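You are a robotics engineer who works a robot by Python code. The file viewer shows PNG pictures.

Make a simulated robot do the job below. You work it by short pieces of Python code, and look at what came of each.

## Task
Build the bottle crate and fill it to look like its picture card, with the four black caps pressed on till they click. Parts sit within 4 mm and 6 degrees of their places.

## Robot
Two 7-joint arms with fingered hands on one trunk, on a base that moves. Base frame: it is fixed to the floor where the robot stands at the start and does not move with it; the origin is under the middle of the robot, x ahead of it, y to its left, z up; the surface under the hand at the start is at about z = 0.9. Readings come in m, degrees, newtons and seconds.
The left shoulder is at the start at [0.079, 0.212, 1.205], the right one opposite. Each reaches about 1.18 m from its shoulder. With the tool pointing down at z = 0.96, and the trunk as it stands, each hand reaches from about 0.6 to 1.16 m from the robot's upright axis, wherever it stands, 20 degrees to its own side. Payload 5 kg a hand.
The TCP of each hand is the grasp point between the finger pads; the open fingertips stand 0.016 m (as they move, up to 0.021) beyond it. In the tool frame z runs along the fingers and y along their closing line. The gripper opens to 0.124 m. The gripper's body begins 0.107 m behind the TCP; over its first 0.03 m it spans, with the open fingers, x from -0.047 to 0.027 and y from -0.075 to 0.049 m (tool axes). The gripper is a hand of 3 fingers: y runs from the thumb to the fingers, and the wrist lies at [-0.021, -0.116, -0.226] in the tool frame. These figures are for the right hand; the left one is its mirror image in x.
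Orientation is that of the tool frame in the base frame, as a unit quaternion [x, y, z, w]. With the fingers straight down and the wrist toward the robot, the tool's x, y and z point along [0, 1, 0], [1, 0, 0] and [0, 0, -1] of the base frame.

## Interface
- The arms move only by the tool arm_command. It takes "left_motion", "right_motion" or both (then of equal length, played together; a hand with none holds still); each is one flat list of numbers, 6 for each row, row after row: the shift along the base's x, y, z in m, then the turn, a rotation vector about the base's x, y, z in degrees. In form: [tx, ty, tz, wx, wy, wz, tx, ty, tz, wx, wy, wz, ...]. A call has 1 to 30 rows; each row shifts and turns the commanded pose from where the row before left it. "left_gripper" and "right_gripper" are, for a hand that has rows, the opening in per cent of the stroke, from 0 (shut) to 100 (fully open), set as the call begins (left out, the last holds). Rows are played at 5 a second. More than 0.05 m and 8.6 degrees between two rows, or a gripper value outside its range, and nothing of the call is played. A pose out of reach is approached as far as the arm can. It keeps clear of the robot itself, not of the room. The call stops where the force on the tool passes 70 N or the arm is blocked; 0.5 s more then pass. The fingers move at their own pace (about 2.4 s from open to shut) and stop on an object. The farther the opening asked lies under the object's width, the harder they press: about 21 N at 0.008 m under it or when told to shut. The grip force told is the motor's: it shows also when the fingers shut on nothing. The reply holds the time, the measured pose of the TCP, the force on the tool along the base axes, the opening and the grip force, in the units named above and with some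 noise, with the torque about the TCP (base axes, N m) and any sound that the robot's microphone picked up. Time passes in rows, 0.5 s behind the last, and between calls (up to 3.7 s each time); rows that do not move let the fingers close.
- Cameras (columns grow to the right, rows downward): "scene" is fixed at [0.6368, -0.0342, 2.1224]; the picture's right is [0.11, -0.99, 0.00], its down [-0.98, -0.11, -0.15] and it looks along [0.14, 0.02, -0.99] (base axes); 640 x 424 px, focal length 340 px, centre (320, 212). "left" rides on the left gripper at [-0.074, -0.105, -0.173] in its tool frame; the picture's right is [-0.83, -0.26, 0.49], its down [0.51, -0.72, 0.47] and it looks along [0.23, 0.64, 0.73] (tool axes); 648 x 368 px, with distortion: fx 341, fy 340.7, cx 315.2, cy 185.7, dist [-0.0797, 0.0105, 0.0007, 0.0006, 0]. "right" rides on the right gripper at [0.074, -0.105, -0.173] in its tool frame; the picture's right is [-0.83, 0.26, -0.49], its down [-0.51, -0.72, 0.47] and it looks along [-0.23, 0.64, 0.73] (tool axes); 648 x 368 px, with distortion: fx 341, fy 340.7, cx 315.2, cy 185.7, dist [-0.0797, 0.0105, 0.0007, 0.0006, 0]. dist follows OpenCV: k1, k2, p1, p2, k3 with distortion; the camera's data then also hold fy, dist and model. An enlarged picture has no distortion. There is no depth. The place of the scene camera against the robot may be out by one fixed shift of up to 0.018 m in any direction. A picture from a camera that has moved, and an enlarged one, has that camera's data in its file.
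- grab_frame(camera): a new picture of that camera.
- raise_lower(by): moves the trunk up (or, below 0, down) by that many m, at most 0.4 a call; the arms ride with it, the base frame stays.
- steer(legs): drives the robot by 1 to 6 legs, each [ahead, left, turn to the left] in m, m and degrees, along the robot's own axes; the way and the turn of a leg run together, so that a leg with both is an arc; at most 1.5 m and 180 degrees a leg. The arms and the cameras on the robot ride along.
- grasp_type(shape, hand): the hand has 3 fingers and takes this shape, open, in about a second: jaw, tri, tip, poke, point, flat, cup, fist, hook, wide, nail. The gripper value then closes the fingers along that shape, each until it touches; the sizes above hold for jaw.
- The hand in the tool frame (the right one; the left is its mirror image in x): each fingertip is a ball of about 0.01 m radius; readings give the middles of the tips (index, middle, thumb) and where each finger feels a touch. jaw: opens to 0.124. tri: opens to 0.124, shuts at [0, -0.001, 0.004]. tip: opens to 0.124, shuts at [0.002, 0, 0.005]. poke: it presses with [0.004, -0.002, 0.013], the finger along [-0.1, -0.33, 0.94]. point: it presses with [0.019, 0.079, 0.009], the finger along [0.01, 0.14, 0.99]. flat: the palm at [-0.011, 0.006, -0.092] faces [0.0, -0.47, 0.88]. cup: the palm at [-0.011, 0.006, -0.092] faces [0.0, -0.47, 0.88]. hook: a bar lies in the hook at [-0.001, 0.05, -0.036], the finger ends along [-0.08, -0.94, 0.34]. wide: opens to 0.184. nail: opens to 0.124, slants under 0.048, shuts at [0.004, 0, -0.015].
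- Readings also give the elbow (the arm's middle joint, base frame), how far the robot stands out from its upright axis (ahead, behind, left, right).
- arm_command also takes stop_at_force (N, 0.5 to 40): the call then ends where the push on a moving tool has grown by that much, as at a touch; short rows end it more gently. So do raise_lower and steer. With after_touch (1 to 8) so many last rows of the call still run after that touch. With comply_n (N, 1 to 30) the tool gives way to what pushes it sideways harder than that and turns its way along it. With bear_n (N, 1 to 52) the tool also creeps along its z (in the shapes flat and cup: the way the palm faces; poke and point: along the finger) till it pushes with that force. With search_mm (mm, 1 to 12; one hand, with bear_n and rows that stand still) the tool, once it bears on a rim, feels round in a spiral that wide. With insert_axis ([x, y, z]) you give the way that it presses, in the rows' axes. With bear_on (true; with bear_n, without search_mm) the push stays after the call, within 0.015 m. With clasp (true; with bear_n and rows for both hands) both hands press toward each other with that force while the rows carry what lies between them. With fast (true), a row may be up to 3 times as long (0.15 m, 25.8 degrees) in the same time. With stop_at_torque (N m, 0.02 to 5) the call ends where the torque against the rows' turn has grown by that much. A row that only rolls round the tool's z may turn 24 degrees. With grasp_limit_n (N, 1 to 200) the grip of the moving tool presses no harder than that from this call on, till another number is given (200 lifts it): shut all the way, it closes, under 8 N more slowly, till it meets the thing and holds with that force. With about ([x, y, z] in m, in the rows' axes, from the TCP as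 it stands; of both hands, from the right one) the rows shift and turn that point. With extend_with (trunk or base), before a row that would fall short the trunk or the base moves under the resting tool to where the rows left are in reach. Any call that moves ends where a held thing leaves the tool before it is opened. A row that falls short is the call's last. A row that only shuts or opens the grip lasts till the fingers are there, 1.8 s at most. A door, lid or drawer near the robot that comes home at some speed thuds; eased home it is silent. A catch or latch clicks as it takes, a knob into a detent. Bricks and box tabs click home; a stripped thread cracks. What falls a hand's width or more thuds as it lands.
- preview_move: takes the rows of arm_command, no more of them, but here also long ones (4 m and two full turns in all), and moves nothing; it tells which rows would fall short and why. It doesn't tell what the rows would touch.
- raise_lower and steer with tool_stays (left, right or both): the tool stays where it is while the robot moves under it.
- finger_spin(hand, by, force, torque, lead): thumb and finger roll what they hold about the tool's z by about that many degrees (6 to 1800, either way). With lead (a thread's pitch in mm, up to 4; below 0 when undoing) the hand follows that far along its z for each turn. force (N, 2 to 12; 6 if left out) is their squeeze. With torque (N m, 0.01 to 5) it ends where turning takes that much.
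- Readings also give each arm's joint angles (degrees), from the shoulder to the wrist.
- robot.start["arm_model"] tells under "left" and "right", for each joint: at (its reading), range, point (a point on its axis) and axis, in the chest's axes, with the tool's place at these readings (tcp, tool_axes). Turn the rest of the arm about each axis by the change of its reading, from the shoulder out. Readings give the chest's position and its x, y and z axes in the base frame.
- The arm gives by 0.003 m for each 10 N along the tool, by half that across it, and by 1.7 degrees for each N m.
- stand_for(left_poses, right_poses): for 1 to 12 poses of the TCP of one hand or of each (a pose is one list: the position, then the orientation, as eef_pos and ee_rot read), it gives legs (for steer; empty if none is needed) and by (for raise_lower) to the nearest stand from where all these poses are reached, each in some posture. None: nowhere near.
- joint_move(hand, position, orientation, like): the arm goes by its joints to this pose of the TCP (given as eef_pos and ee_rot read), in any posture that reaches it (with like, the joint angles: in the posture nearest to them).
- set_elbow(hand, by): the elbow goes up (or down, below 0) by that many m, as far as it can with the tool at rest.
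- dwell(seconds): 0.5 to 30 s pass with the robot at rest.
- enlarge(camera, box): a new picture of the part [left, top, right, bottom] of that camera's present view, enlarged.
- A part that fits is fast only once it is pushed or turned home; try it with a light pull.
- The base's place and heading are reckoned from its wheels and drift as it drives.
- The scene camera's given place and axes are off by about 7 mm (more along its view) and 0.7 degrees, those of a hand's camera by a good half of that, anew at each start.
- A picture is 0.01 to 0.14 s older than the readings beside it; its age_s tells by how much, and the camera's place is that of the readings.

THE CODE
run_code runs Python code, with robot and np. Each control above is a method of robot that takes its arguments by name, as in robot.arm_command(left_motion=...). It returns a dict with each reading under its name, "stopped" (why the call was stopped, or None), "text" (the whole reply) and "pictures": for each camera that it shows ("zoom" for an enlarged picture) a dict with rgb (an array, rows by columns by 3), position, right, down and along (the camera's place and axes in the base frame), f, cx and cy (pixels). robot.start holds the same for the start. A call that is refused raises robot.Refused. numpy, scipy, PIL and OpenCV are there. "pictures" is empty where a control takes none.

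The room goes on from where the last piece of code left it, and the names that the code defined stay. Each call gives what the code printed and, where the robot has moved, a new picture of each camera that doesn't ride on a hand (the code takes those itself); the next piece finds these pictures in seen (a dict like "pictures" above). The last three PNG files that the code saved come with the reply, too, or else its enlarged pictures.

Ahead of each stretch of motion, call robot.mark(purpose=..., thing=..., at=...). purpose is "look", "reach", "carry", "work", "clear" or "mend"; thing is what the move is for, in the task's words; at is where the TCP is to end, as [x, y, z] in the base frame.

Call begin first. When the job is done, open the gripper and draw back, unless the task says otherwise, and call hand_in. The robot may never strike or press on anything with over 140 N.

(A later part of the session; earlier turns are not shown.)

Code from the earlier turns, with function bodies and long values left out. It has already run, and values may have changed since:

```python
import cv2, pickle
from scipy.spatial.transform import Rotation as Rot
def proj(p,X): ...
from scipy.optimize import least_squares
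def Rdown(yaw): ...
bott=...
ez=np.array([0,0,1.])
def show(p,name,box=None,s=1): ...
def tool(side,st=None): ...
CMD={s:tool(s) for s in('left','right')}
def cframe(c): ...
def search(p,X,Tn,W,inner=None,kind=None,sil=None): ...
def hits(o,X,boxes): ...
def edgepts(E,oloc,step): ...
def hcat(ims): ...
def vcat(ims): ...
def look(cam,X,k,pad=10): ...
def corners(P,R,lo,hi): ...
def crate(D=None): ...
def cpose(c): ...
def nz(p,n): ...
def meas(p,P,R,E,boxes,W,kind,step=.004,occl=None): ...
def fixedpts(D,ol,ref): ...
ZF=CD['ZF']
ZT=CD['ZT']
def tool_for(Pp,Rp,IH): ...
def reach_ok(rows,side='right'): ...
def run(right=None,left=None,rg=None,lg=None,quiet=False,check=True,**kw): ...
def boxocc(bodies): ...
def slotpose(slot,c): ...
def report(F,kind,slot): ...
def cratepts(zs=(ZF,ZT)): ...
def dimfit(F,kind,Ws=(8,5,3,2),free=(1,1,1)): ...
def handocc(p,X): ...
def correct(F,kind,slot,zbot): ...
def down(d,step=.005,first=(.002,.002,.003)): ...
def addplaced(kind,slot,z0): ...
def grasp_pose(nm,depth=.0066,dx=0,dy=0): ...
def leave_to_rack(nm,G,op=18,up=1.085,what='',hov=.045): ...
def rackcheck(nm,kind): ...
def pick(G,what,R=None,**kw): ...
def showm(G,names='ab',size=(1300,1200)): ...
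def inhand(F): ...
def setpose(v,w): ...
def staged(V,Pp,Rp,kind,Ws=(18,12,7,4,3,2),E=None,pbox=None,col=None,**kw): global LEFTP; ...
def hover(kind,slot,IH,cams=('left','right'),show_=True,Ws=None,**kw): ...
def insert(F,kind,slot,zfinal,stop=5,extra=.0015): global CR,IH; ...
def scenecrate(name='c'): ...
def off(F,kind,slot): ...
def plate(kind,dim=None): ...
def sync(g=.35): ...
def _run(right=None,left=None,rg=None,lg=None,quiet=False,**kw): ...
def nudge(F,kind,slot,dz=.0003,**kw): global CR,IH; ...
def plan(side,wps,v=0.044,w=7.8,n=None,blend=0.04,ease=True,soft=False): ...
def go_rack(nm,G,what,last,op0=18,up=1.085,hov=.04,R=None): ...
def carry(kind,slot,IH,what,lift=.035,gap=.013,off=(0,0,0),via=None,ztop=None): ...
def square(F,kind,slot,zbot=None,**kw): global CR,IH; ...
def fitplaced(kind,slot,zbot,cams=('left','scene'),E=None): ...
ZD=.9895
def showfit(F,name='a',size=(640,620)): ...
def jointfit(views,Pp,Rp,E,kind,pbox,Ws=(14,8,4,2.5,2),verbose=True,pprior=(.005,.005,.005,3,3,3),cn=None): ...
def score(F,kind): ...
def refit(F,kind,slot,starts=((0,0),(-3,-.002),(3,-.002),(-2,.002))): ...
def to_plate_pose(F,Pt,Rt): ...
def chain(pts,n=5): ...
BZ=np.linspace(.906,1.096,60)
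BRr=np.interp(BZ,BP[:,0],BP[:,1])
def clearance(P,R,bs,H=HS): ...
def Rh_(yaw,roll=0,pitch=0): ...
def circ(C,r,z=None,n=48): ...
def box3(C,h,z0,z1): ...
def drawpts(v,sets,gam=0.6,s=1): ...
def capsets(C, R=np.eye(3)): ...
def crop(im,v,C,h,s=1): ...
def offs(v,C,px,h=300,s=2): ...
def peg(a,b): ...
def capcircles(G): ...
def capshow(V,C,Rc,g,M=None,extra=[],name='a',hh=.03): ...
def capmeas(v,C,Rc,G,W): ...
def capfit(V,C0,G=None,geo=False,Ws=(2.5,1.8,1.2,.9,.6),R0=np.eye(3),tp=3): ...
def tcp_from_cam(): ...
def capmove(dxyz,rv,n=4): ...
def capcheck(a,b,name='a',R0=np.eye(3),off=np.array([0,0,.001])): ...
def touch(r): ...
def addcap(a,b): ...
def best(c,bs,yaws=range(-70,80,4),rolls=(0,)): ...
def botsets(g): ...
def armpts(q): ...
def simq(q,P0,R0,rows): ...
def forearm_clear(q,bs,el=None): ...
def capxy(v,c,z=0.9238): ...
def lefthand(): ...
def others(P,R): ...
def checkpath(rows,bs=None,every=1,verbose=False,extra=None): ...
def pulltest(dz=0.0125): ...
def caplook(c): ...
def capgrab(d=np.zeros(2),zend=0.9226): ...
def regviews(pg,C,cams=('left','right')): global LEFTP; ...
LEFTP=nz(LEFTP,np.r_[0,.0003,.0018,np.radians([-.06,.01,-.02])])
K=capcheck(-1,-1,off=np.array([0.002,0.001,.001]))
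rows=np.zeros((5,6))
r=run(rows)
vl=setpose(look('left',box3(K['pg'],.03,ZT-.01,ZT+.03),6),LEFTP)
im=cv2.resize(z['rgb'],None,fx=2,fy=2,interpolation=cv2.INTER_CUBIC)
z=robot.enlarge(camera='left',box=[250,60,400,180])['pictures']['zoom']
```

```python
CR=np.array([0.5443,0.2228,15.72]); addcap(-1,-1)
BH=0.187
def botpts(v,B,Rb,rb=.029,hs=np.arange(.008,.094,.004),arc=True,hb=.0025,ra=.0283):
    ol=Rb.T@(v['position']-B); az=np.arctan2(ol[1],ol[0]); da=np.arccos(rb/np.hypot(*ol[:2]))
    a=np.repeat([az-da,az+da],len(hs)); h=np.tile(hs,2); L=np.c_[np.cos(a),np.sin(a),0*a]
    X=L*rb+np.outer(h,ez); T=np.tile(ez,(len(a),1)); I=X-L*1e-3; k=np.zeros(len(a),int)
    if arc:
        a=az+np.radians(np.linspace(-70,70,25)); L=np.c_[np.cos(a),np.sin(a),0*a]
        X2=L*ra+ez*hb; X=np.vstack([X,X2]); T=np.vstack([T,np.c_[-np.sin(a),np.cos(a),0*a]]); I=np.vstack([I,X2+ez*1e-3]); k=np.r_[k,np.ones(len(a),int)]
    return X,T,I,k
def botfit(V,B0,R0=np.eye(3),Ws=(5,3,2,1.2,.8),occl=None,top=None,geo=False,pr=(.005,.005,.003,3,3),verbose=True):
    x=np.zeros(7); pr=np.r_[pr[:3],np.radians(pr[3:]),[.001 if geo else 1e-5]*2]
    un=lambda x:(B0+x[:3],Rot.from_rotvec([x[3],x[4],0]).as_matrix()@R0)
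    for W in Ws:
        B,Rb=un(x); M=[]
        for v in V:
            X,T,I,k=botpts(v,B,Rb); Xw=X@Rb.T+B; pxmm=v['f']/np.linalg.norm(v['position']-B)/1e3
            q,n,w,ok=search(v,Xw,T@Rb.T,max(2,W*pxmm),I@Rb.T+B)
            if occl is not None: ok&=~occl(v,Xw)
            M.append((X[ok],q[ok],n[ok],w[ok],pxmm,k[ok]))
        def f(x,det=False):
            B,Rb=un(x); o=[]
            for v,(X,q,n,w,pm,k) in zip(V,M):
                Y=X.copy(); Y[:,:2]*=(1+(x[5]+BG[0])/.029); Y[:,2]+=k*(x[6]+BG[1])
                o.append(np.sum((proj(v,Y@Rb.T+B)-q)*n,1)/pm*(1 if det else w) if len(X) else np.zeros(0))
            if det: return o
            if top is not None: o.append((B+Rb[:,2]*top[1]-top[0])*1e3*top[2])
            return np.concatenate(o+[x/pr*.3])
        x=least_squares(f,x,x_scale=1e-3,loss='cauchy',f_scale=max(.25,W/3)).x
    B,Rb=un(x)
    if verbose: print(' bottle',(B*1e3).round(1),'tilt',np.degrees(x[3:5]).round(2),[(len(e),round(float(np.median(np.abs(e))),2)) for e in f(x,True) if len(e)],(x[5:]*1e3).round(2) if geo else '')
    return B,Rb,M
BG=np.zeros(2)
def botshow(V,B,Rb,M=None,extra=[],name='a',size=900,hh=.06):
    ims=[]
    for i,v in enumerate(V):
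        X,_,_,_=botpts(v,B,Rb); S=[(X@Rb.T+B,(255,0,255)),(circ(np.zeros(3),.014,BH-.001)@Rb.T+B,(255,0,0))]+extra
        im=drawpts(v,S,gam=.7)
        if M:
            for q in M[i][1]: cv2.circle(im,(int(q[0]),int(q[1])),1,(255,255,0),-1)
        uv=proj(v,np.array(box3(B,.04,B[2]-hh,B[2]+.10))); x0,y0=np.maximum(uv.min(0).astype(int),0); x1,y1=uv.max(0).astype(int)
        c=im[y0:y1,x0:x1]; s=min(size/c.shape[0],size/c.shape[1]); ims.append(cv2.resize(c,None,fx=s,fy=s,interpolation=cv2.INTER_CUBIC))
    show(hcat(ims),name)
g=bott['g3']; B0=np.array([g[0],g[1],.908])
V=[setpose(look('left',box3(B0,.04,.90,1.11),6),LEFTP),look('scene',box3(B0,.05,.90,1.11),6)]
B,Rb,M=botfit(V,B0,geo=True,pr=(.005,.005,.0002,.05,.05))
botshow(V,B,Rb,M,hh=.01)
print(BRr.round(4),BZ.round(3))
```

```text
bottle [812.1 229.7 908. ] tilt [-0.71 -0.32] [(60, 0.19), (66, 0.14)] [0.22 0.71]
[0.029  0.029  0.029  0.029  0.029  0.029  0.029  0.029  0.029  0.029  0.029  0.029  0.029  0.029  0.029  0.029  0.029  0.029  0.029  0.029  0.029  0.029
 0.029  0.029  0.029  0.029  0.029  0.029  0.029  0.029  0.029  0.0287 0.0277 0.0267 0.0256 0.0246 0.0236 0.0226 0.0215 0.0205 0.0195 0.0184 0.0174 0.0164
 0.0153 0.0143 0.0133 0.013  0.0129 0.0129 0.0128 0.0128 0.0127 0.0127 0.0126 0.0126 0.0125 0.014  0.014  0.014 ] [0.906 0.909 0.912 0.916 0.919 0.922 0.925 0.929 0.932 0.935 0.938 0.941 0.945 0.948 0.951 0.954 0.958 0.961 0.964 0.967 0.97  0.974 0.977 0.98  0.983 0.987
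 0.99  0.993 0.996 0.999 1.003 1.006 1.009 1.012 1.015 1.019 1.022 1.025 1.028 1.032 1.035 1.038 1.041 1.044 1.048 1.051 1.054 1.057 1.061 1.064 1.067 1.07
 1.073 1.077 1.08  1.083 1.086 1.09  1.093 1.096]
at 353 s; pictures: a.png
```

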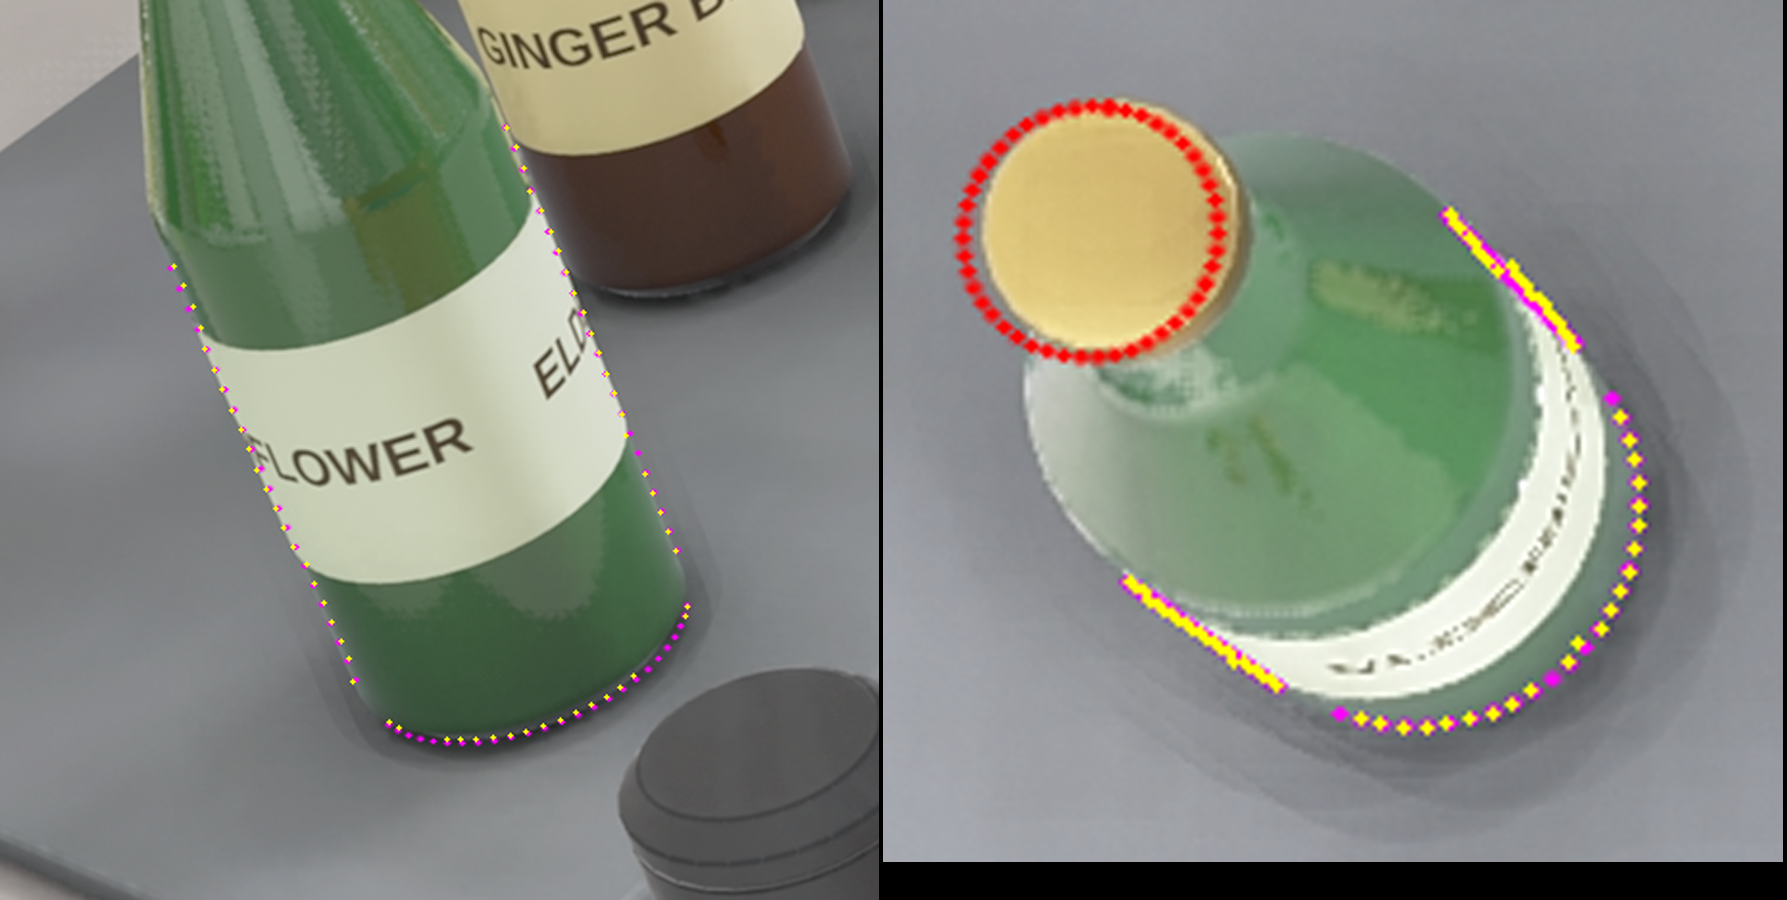

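```python
BG=np.array([.0002,.0005])
def cell(a,j):
    O,ex,ey=cframe(CR); p=O+(a*.0343-.0002)*ex+j*.068*ey; return np.array([p[0],p[1],ZF])
YB=60.5
def crownxy(v,g,zt):
    """crown centre from its outline: far half of the top edge, near half of the lower edge"""
    C=np.array([g[0],g[1],zt]); x=np.zeros(2)
    for W in (4,2.5,1.5,1):
        c=C+[*x,0]; ol=v['position']-c; az=np.arctan2(ol[1],ol[0])
        a=az+np.radians(np.r_[np.linspace(-75,75,20),np.linspace(110,250,20)]); L=np.c_[np.cos(a),np.sin(a),0*a]
        X=L*.0142+np.outer(np.r_[np.full(20,-.007),np.full(20,-.002)],ez); pm=v['f']/np.linalg.norm(ol)/1e3
        q,n,w,ok=search(v,X+c,np.c_[-np.sin(a),np.cos(a),0*a],W*pm,X+c-L*1e-3)
        s=least_squares(lambda x:np.sum((proj(v,X[ok]+C+[*x,0])-q[ok])*n[ok],1)/pm,x,x_scale=1e-3,loss='cauchy',f_scale=max(.3,W/3)); x=s.x
    print(' crown n',ok.sum(),'res',np.median(np.abs(s.fun)).round(2)); return C+[*x,0],X
def necklook(nm):
    g=bott[nm]; zt=g[2]+.004
    vr=look('right',box3(g,.03,zt-.04,zt+.01),4)
    C,X=crownxy(vr,g,zt); P,R=tool('right'); d=R.T@(C-P); print(' crown',C,'tool',(d*1e3).round(1))
    show(drawpts(vr,[(X+C,(255,0,0))],gam=1),'a'); return C,d
def reachrows(nm,yaw,via=[],up=.05):
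    g=bott[nm]; P0,R0=CMD['right']; Rg=Rdown(yaw); T=np.array([g[0],g[1],g[2]-.0085])+Rg@np.array([-.002,0,0])+[.0005,-.0022,0]
    first=P0+[0,0,up]; u=(via[-1][0] if via else first)-T; u[2]=0; u/=np.linalg.norm(u)
    wps=[(first,R0)]+via+[(T+u*.05+[0,0,1.145-T[2]],Rg),(T+[0,0,.04],Rg),(T,Rg)]
    return plan('right',wps,v=.045,w=8.4,soft=True,blend=.02),T
rows,T=reachrows('b2',YB,via=[(np.array([0.62,0.075,1.13]),Rdown(5))],up=.04)
_=checkpath(rows,verbose=True)
```

```text
0 [0.504 0.102 1.056] hand 259 g3 forearm 362 g3 left 215 disp 282 [ 130.    4. -111.  125.  -89.   99.   -9.]
1 [0.516 0.099 1.084] hand 250 g3 forearm 376 g3 left 224 disp 282 [ 132.    6. -110.  127.  -89.   99.  -14.]
2 [0.553 0.091 1.101] hand 222 g3 forearm 378 g3 left 243 disp 285 [ 135.   12. -111.  129.  -94.   97.  -25.]
3 [0.591 0.082 1.117] hand 198 g3 forearm 381 g3 left 267 disp 292 [ 137.   19. -112.  131. -100.   94.  -36.]
4 [0.629 0.073 1.13 ] hand 177 g3 forearm 376 g3 left 294 disp 303 [ 138.   26. -114.  132. -105.   89.  -48.]
5 [0.671 0.065 1.133] hand 153 b3 forearm 359 g3 left 322 disp 316 [ 139.   32. -116.  132. -110.   83.  -61.]
6 [0.713 0.056 1.135] hand 119 b3 forearm 337 b3 left 354 disp 328 [ 140.   38. -118.  131. -114.   76.  -74.]
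7 [0.756 0.048 1.137] hand 88 b3 forearm 313 b3 left 389 disp 330 [ 140.   44. -120.  128. -116.   69.  -87.]
8 [0.798 0.039 1.139] hand 64 b3 forearm 296 b3 left 428 disp 334 [ 140.   49. -121.  124. -114.   61. -102.]
9 [0.84  0.031 1.141] hand 52 b3 forearm 279 b2 left 470 disp 340 [ 139.   52. -122.  119. -110.   54. -118.]
10 [0.882 0.022 1.143] hand 55 b3 forearm 259 b2 left 513 disp 351 [ 138.   54. -121.  113. -102.   48. -136.]
11 [0.924 0.014 1.14 ] hand 37 b2 forearm 244 b2 left 547 disp 366 [ 136.   55. -120.  106.  -93.   45. -153.]
12 [0.954 0.008 1.125] hand 19 b2 forearm 227 b2 left 570 disp 381 [ 134.   55. -120.  102.  -91.   43. -158.]
13 [0.963 0.006 1.104] hand 7 b2 forearm 207 b2 left 573 disp 386 [ 132.   55. -120.  101.  -92.   42. -158.]
14 [0.963 0.006 1.09 ] hand 7 b2 forearm 194 b2 left 570 disp 386 [ 131.   55. -121.  101.  -93.   41. -158.]
15 [0.963 0.006 1.084] hand 8 b2 forearm 188 b2 left 569 disp 386 [ 130.   55. -121.  101.  -94.   40. -157.]
16 [0.963 0.006 1.084] hand 8 b2 forearm 188 b2 left 569 disp 386 [ 130.   55. -121.  101.  -94.   40. -157.]
rows 17 min hand/forearm/left/disp mm [  7. 188. 215. 282.] at rows [14 16  0  1] q end [ 130.   55. -121.  101.  -94.   40. -157.]
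at 353 s; pictures: none, as the robot has not moved
```

```python
P0,R0=CMD['right']
robot.mark(purpose='clear',thing='black cap',at=[float(P0[0]),float(P0[1]),float(P0[2]+.01)])
rows=np.zeros((2,6)); rows[0,2]=-.0005
r=run(rows,rg=42,quiet=True); print(r['right_width'])
rows,T=reachrows('b2',35,via=[(np.array([0.62,0.075,1.13]),Rdown(-3))],up=.04)
_=checkpath(rows)
robot.mark(purpose='reach',thing='brown bottle',at=[float(x) for x in T])
r=run(rows)
C,d=necklook('b2')
```

```text
0.0529
rows 17 min hand/forearm/left/disp mm [  8. 188. 215. 277.] at rows [14 16  0  2] q end [ 133.   52. -124.  106. -113.   51. -117.]
right t 358.1 pos [0.9641 0.0063 1.0825] err mm [ 2.1  0.8 -1. ] roterr [-0.3   0.16 -0.03] F [-0.4, -0.4, 0.2] T [-0.02, -0.02, 0.04] w 0.0532 g 0.1 stopped None ["right joints allow a turn about the tool's z of: [320.0, -30.0]"]
 crown n 40 res 0.27
 crown [0.9622 0.0108 1.096 ] tool [  4.7   0.9 -13.5]
at 358 s; pictures: scene, a.png
```

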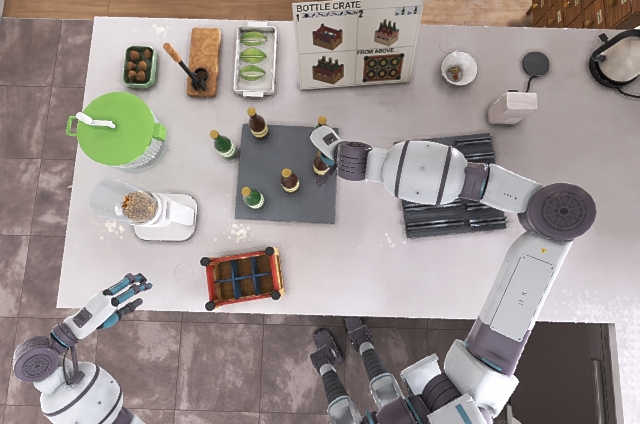

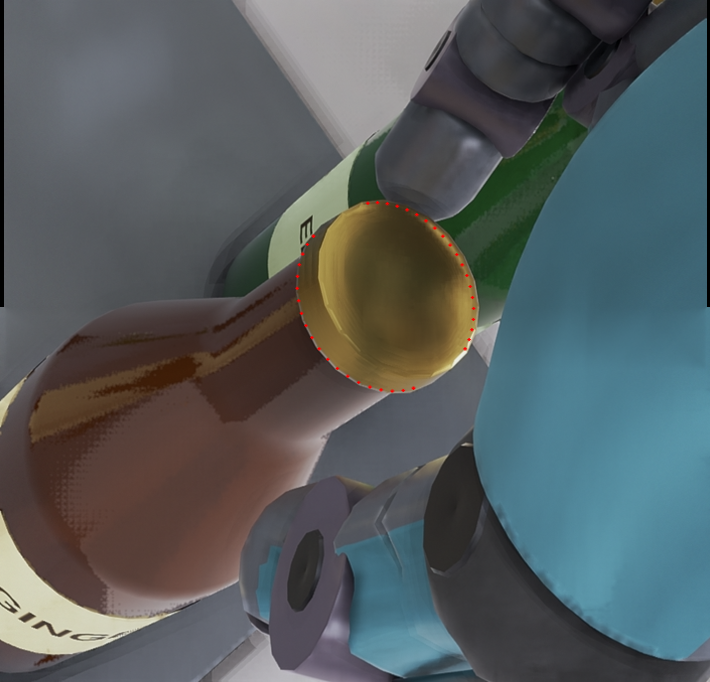

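```python
def neckgrab(d,aim=(.0017,-.0005)):
    P0,R0=CMD['right']; s=R0@np.array([d[0]-aim[0],d[1]-aim[1],0]); s[2]=0
    rows=np.zeros((4,6)); rows[0,:3]=s
    r=run(rows,rg=11); touch(r); return r
r=neckgrab(d-np.array([.0004,-.0004,0]))
C,d=necklook('b2')
LB=0.1745   # TCP above the bottle's bottom
def botspheres():
    return np.array([[.002,0,LB-h,r_] for h,r_ in [(.029,.029),(.05,.029),(.07,.029),(.09,.029),(.115,.022),(.14,.015)]]+[[.002+.024*np.cos(a),.024*np.sin(a),LB-.005,.005] for a in np.linspace(0,2*np.pi,12,endpoint=False)])
def carryrows(a,j,via,yaw=YB,zb=1.052,lift=.03,v=.04):
    P0,R0=CMD['right']; Rg=Rdown(yaw); c=cell(a,j); T=np.array([c[0],c[1],zb+LB])+Rg@np.array([-.002,0,0])+[.0005,-.0015,0]
    O,ex,ey=cframe(CR); pre=np.array([*(c+ex*(.1 if a>0 else .168))[:2],1.066+LB])
    wps=[(P0+[0,0,lift],R0)]+via+[(pre,Rdown(yaw-6)),(T+ex*.02+[0,0,.012],Rg),(T,Rg)]
    return plan('right',wps,v=v,w=8.4,soft=True,blend=.03),T
rows,T=carryrows(-1,-1,via=[(np.array([0.84,0.035,1.19]),Rdown(42))])
bs={k:v for k,v in bott.items() if k!='b2'}
_=checkpath(rows,bs,verbose=True,extra=botspheres())
```

```text
right t 359.9 pos [0.9629 0.0091 1.0831] err mm [ 0.9  0.4 -0.4] roterr [-0.2   0.11 -0.03] F [0.3, 0.0, 0.6] T [0.02, -0.06, -0.02] w 0.0248 g 21.6 stopped None ["right joints allow a turn about the tool's z of: [320.0, -30.0]"]
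['right_touch: [[0.0036, 0.0116, 0.0042], -, [0.0007, -0.013, 0.003]]']
 crown n 38 res 0.27
 crown [0.9618 0.012  1.096 ] tool [  3.    0.7 -12.9]
0 [0.96  0.009 1.099] hand 52 g2 forearm 238 b3 left 514 disp 399 [ 134.   53. -121.  106. -112.   53. -118.]
1 [0.943 0.013 1.125] hand 56 b3 forearm 258 b3 left 509 disp 390 [ 136.   53. -120.  108. -110.   55. -119.]
2 [0.91  0.02  1.146] hand 37 b3 forearm 276 b3 left 494 disp 371 [ 138.   53. -119.  112. -109.   57. -118.]
3 [0.877 0.027 1.167] hand 28 b3 forearm 297 b3 left 481 disp 354 [ 140.   52. -118.  115. -107.   59. -117.]
4 [0.845 0.037 1.186] hand 30 b3 forearm 318 b3 left 468 disp 337 [ 142.   51. -117.  118. -106.   60. -116.]
5 [0.816 0.061 1.198] hand 35 b3 forearm 328 b3 left 445 disp 310 [ 142.   48. -115.  118. -105.   61. -115.]
6 [0.789 0.089 1.207] hand 50 b3 forearm 336 b3 left 416 disp 280 [ 142.   45. -114.  118. -104.   61. -114.]
7 [0.763 0.117 1.216] hand 75 g3 forearm 346 b3 left 377 disp 251 [ 143.   41. -113.  118. -102.   61. -113.]
8 [0.737 0.145 1.225] hand 68 g3 forearm 359 b3 left 339 disp 223 [ 143.   37. -111.  117. -101.   61. -112.]
9 [0.71  0.173 1.234] hand 74 g3 forearm 370 g3 left 301 disp 195 [ 143.   34. -110.  115. -100.   61. -112.]
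10 [0.675 0.187 1.24 ] hand 102 g3 forearm 382 g3 left 268 disp 181 [ 143.   31. -108.  116.  -99.   61. -111.]
11 [0.637 0.177 1.24 ] hand 140 g3 forearm 401 g3 left 252 disp 190 [ 144.   31. -107.  121. -100.   62. -107.]
12 [0.599 0.166 1.239] hand 178 g3 forearm 422 g3 left 243 disp 202 [ 145.   30. -106.  125. -100.   62. -104.]
13 [0.569 0.156 1.238] hand 208 g3 forearm 440 g3 left 239 disp 216 [ 146.   29. -105.  128. -100.   63. -101.]
14 [0.548 0.15  1.234] hand 228 g3 forearm 449 b3 left 238 disp 227 [ 146.   28. -104.  130. -100.   63.  -99.]
15 [0.537 0.147 1.229] hand 238 g3 forearm 453 b3 left 237 disp 234 [ 146.   28. -104.  131. -101.   63.  -97.]
16 [0.532 0.146 1.227] hand 243 g3 forearm 453 b3 left 237 disp 237 [ 146.   27. -104.  131. -101.   64.  -96.]
17 [0.532 0.146 1.227] hand 243 g3 forearm 453 b3 left 237 disp 237 [ 146.   27. -104.  131. -101.   64.  -96.]
rows 18 min hand/forearm/left/disp mm [ 28. 238. 237. 181.] at rows [ 3  0 16 10] q end [ 146.   27. -104.  131. -101.   64.  -96.]
at 360 s; pictures: scene, a.png
```

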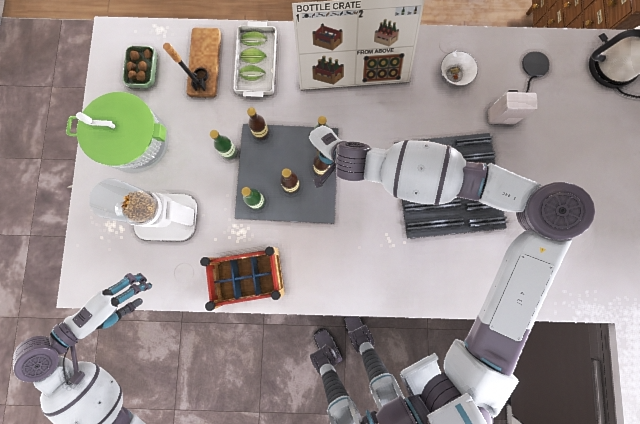

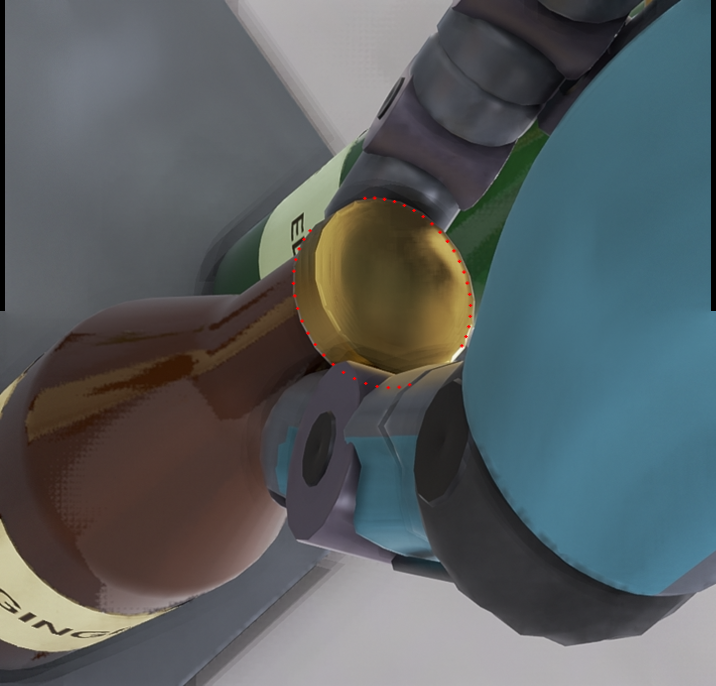

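```python
def carryrows(a,j,via,yaw=YB,zb=1.05,lift=.03,v=.04,off=np.array([.0005,-.0015,0])):
    P0,R0=CMD['right']; Rg=Rdown(yaw); c=cell(a,j); T=np.array([c[0],c[1],zb+LB])+Rg@np.array([-.0025,0,0])+off
    u=via[-1][0]-T; u[2]=0; u/=np.linalg.norm(u)
    wps=[(P0+[0,0,lift],R0)]+via+[(T+u*.022+[0,0,.013],Rg),(T,Rg)]
    return plan('right',wps,v=v,w=8.4,soft=True,blend=.03),T
def rimcheck(rows):
    P=CMD['right'][0]+np.cumsum(rows[:,:3],0); P=np.vstack([CMD['right'][0],P]); P=np.array([np.interp(np.linspace(0,len(P)-1,200),np.arange(len(P)),P[:,k]) for k in range(3)]).T
    Pc,Rc=cpose(CR); L=(P-Pc)@Rc; m=(abs(L[:,0])<.085+.045)&(abs(L[:,1])<.119+.045)
    print(' foot over cap tops, mm: at entry',round((P[m][0,2]-LB-1.0424)*1e3),'min',round((P[m][:,2].min()-LB-1.0424)*1e3))
def botcheck(a,j,B0=None,R0=np.eye(3),name='a',**kw):
    global LEFTP
    P,R=tool('right'); top=P+R@np.array([.002,0,0])
    if B0 is None: B0=top-[0,0,LB]
    V=[look(cm,cratepts()+box3(B0,.032,B0[2],B0[2]+.12),{'left':4,'right':4}[cm]) for cm in('left','right')]
    V=[setpose(v,LEFTP) if v['cam']=='left' else v for v in V]
    pb=[(np.array([-.03,-.03,0]),np.array([.03,.03,.13])),(np.array([-.016,-.016,.13]),np.array([.016,.016,.19]))]
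    A=jointfit(V,B0,np.eye(3),None,None,pb,Ws=(7,4,2.5,2)); LEFTP=A['V'][0]
    B,Rb,M=botfit(A['V'],B0,R0,occl=handocc,top=(top,LB,1.0),**kw)
    c0=CR.copy(); globals()['CR']=A['c']; c=cell(a,j); Pc,Rc=cpose(CR); globals()['CR']=c0
    print(' foot-cell world',((B-c)*1e3).round(1),'crate axes',(Rc.T@(B-c)*1e3).round(1),' neck-cell',((B+Rb[:,2]*LB-c)*1e3).round(1),' neck in hand',(R.T@(B+Rb[:,2]*LB-P)*1e3).round(1))
    sq=lambda z:np.array([c*[1,1,0]+Rc@np.array([x,y,z]) for t in np.linspace(-1,1,14) for x,y in[(t*.0312,.0312),(t*.0312,-.0312),(.0312,t*.0312),(-.0312,t*.0312)]])
    botshow(A['V'],B,Rb,M,extra=[(sq(ZD),(0,255,255))],name=name)
    return dict(A=A,B=B,Rb=Rb,c=c,d=B-c,tilt=np.degrees(Rot.from_matrix(Rb).as_rotvec()))
rows,T=carryrows(-1,-1,via=[(np.array([0.865,0.03,1.17]),Rdown(41)),(np.array([0.72,0.08,1.242]),Rdown(51))])
Tm=checkpath(rows,bs,extra=botspheres()); rimcheck(rows)
assert Tm.min()>.02
robot.mark(purpose='carry',thing='brown bottle',at=[float(T[0]),float(T[1]),ZF+LB])
r=run(rows); touch(r)
KB=botcheck(-1,-1)
```

```text
rows 17 min hand/forearm/left/disp mm [ 28. 237. 237. 237.] at rows [ 3  0 15 15] q end [ 146.   27. -105.  132. -101.   63.  -96.]
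 foot over cap tops, mm: at entry 24 min 8
right t 363.4 pos [0.5327 0.1482 1.2259] err mm [0.5 2.9 1.4] roterr [-0.22  0.06  0.07] F [-0.5, -0.7, -5.3] T [-0.01, -0.05, 0.01] w 0.0235 g 20.8 stopped None ["right joints allow a turn about the tool's z of: [300.0, -50.0]"]
['right_touch: [[0.0037, 0.012, 0.0045], -, [0.0016, -0.0135, 0.0022]]']
 crate [ 0.5441  0.2227 15.7491] d [-0.25 -0.05] 0.03  body d [-0. -0. -0.] [0. 0. 0.]
   left [ 0.1 -0.  -1.2] [0.05 0.03 0.02] [('crate', 349, 0.35)]
   right [-0.1  0.2 -1. ] [-0.07  0.05 -0.04] [('crate', 256, 0.34)]
 bottle [ 529.8  143.4 1051. ] tilt [-1.75 -0.17] [(64, 0.23), (67, 0.17)] 
 foot-cell world [  0.4  -4.5 136.4] crate axes [ -0.8  -4.5 136.4]  neck-cell [ -0.1   0.8 310.8]  neck in hand [ 3.3 -1.2  0.5]
at 363 s; pictures: scene, a.png
```

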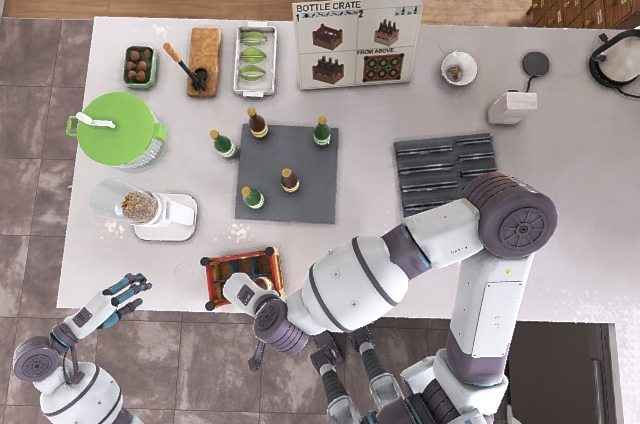

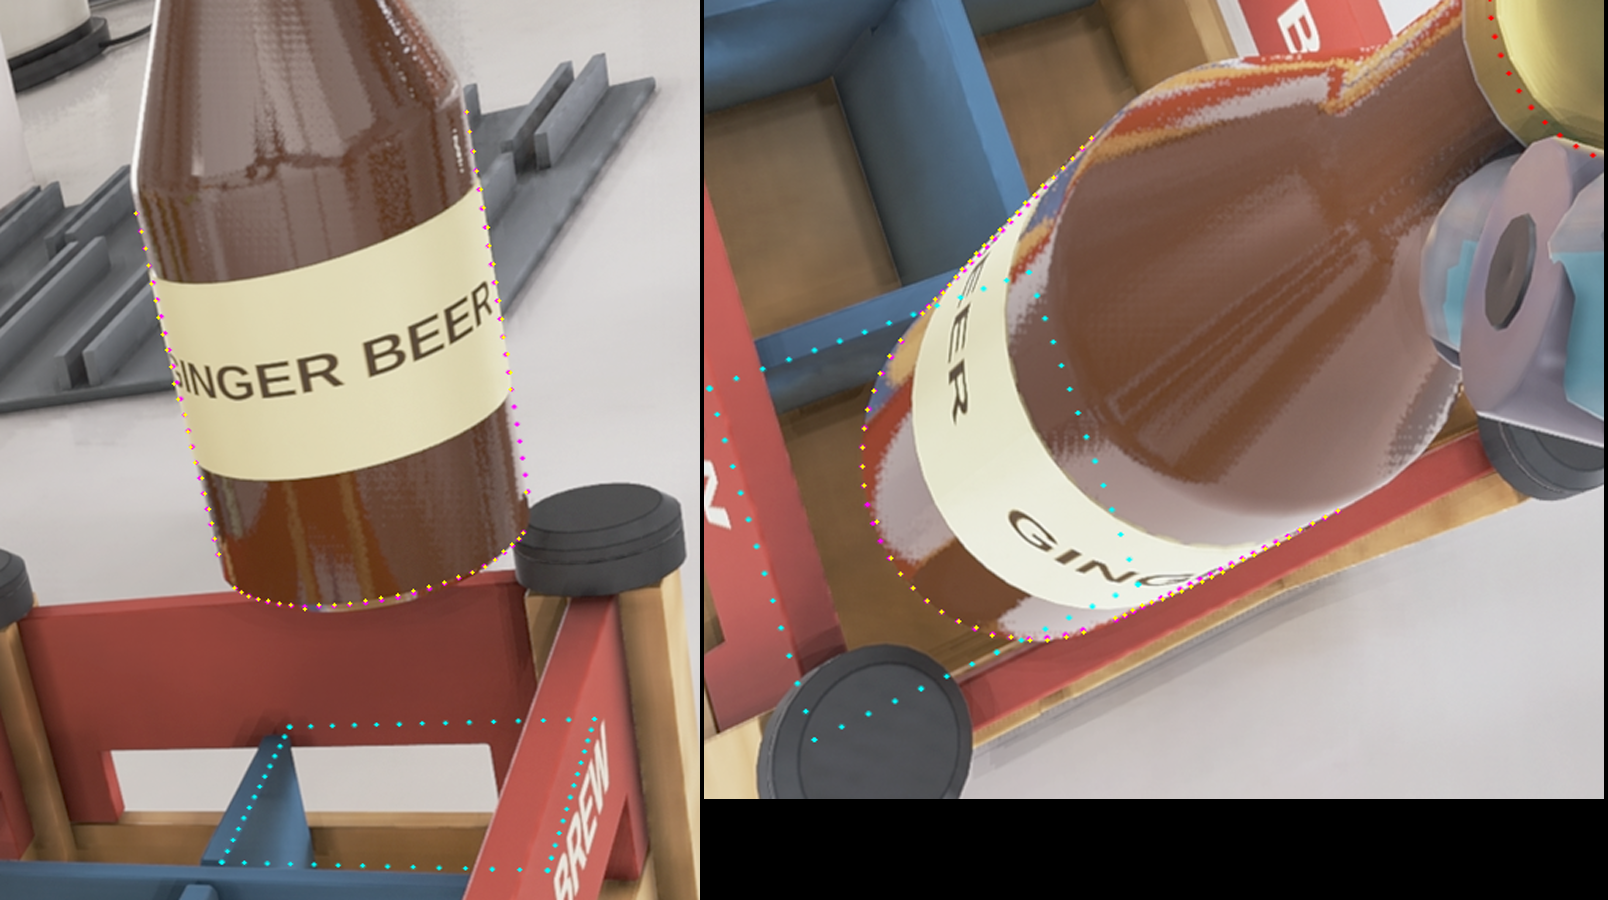

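```python
LEFTP=nz(LEFTP,np.r_[0,0,.0012,np.radians([-.05,-.03,-.02])])
KB=botcheck(-1,-1,B0=KB['B'],R0=KB['Rb'])
```

```text
crate [ 0.5441  0.2228 15.7612] d [-0.2   0.02] 0.04  body d [-0. -0. -0.] [-0. -0.  0.]
   left [ 0.1 -0.  -1.2] [0.05 0.05 0.03] [('crate', 354, 0.36)]
   right [-0.2  0.  -1. ] [-0.04  0.04 -0.06] [('crate', 223, 0.31)]
 bottle [ 529.8  143.4 1051. ] tilt [-0.09  0.1 ] [(63, 0.21), (67, 0.2)] 
 foot-cell world [  0.4  -4.6 136.4] crate axes [ -0.9  -4.6 136.4]  neck-cell [  0.2   1.  310.8]  neck in hand [ 3.1 -0.9  0.5]
at 363 s; pictures: a.png
```

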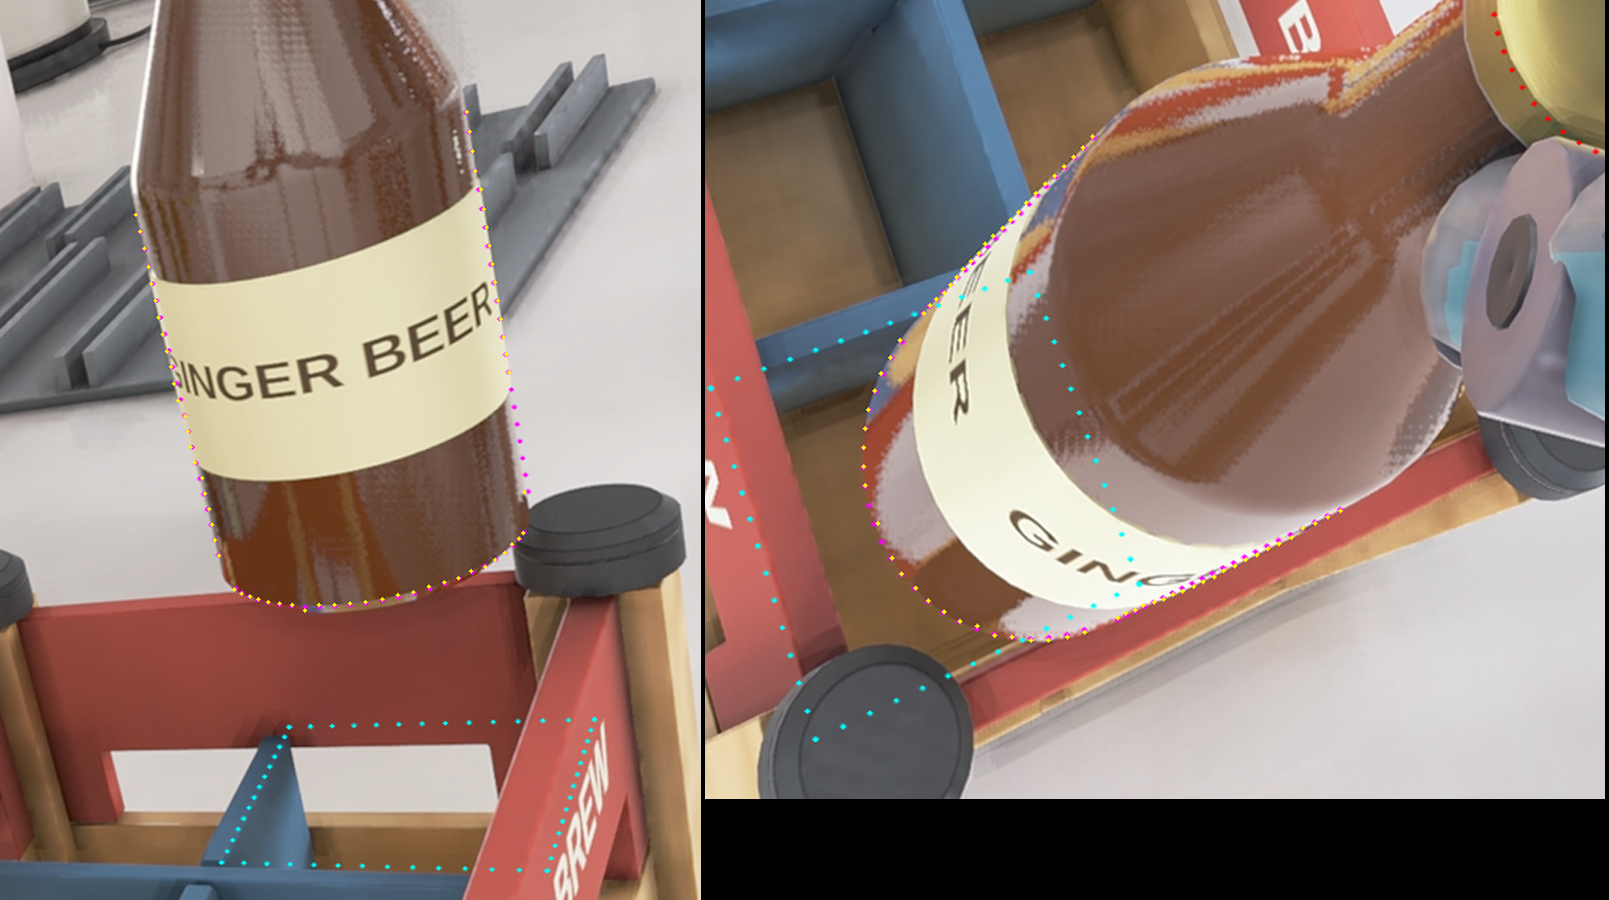

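```python
def botcorr(KB,dz,settle=np.zeros(2),n=3):
    rv=-KB['tilt']*[1,1,0]; neck=KB['B']+KB['Rb'][:,2]*LB; s=(KB['c']-neck)[:2]+settle
    wt=np.array([.4,.4,.2]); return np.outer(wt,np.r_[s,-dz,rv])
rows=np.vstack([botcorr(KB,.017,settle=np.array([0,.001])),np.zeros((1,6))]); print(rows.sum(0))
r=run(rows); touch(r)
KB=botcheck(-1,-1)
```

```text
[-0.0002  0.     -0.017   1.8377  0.0726  0.    ]
right t 364.7 pos [0.5337 0.146  1.2076] err mm [1.7 0.7 0.1] roterr [-0.22  0.21  0.07] F [0.0, 0.9, -5.5] T [0.0, -0.01, 0.01] w 0.0235 g 21.4 stopped None ["right joints allow a turn about the tool's z of: [300.0, -50.0]"]
['right_touch: [[0.0026, 0.012, 0.005], -, [0.0012, -0.0135, 0.0033]]']
 crate [ 0.5443  0.2226 15.7719] d [ 0.03 -0.17] 0.05  body d [-0.  0. -0.] [-0.  0. -0.]
   left [ 0.1 -0.3 -0.2] [-0.02 -0.03  0.02] [('crate', 344, 0.33)]
   right [-0.4  1.4 -0.6] [-0.04  0.02 -0.03] [('crate', 238, 0.35)]
 bottle [ 531.7  147.1 1033. ] tilt [-0.16 -0.71] [(69, 0.27), (69, 0.17)] 
 foot-cell world [  2.1  -0.8 118.4] crate axes [  1.8  -1.3 118.4]  neck-cell [ -0.1  -0.3 292.9]  neck in hand [ 4.4 -0.7  0.1]
at 365 s; pictures: scene, a.png
```

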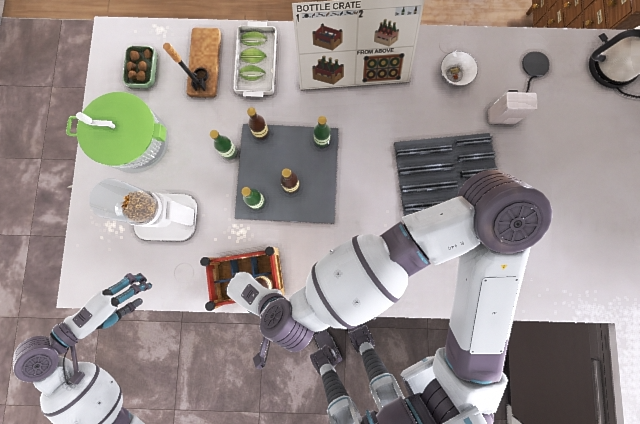

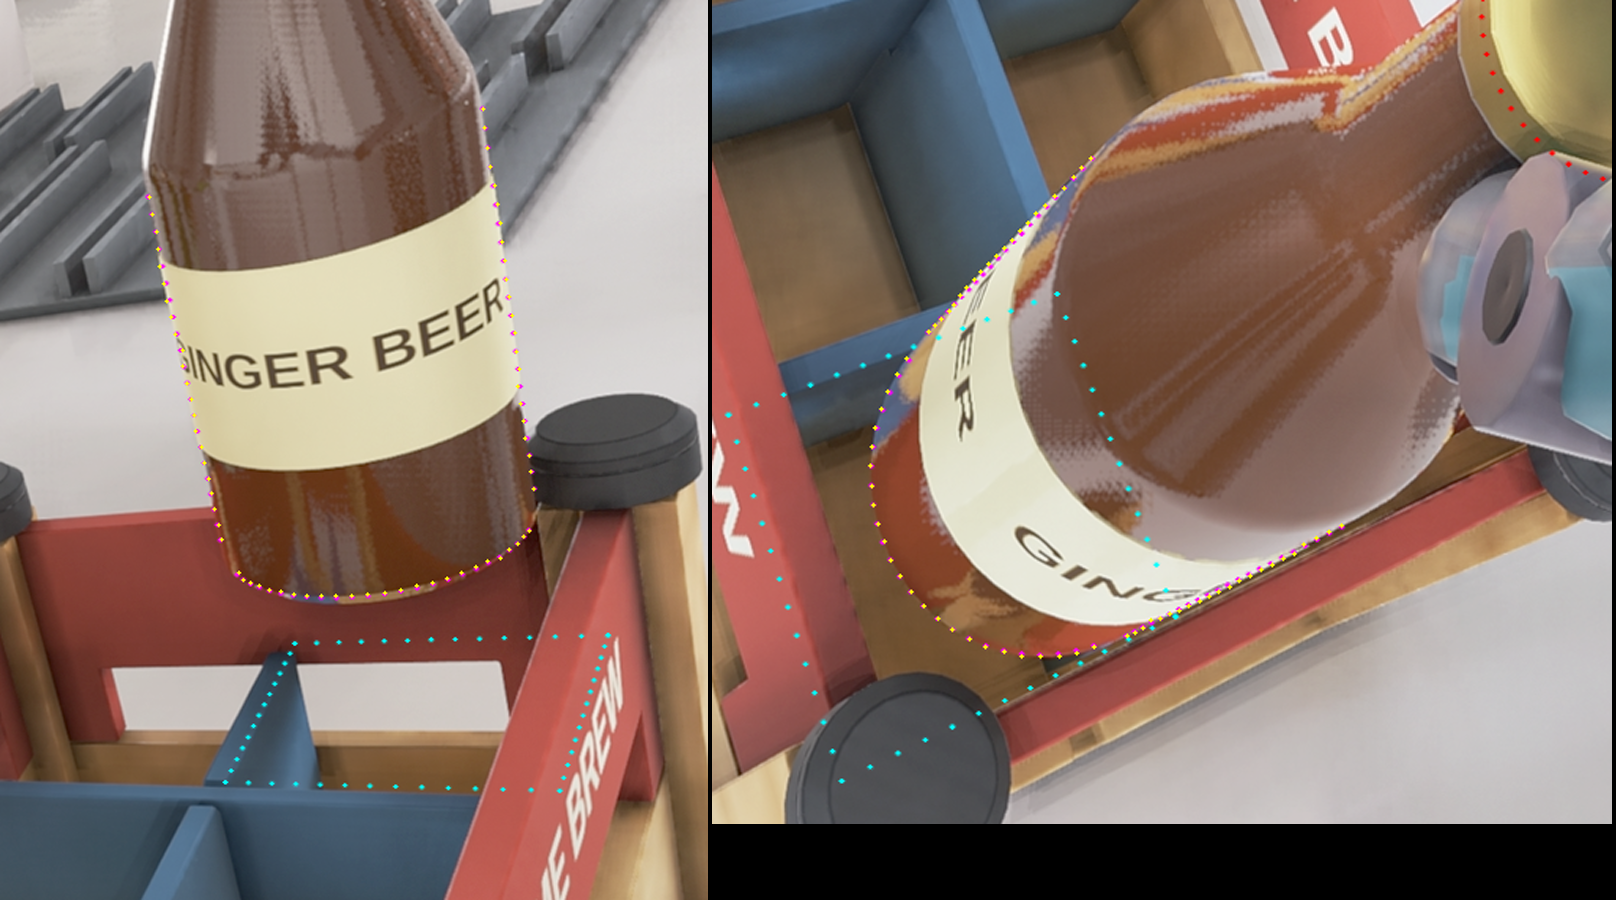

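```python
def botlower(KB,s=None,rv=np.zeros(3),extra=.004):
    s=-KB['d'][:2] if s is None else s
    D=KB['d'][2]+extra; first=np.array([.002,.003]); last=np.array([.003,.002,.002,.002]); n=int(np.ceil((D-first.sum()-last.sum())/.005))
    n=min(n,24); z=np.r_[first,np.full(n,(D-first.sum()-last.sum())/n),last]
    rows=np.zeros((len(z),6)); rows[:,2]=-z; rows[:2,:2]=np.outer([.6,.4],s); rows[:2,3:]=np.outer([.6,.4],rv)
    r=run(rows,stop_at_force=4.2); touch(r); print(' foot over floor mm',round((tool('right')[0][2]-LB-ZF)*1e3,1)); return r
def crateshot(name='a'):
    vl=setpose(look('left',cratepts((ZF,1.15)),3),LEFTP); P,R=tool('right'); vr=look('right',box3(P,.07,.93,P[2]+.02),2.5)
    show(hcat([drawpts(vl,[],gam=.8),drawpts(vr,[],gam=.8)]),name)
r=botlower(KB,s=np.array([-.0016,.0008]))
crateshot()
```

```text
right t 370.9 pos [0.5322 0.1476 1.0891] err mm [1.8 1.5 0.5] roterr [-0.06 -0.07 -0.05] F [0.6, -0.3, -4.0] T [0.0, 0.02, 0.02] w 0.0233 g 21.0 stopped stopped in row 28 (right hand): the force on the tool changed by as much as was asked; the commanded pose now lies on the row's line, as far along as the tool got ["right joints allow a turn about the tool's z of: [320.0, -50.0]", "stopped in row 28 (right hand): the force on the tool changed by as much as was asked; the commanded pose now lies on the row's line, as far along as the tool got"]
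['right_touch: [[0.0032, 0.0127, 0.0037], -, [0.0011, -0.0125, 0.0032]]']
 foot over floor mm -0.0
at 371 s; pictures: scene, a.png
```

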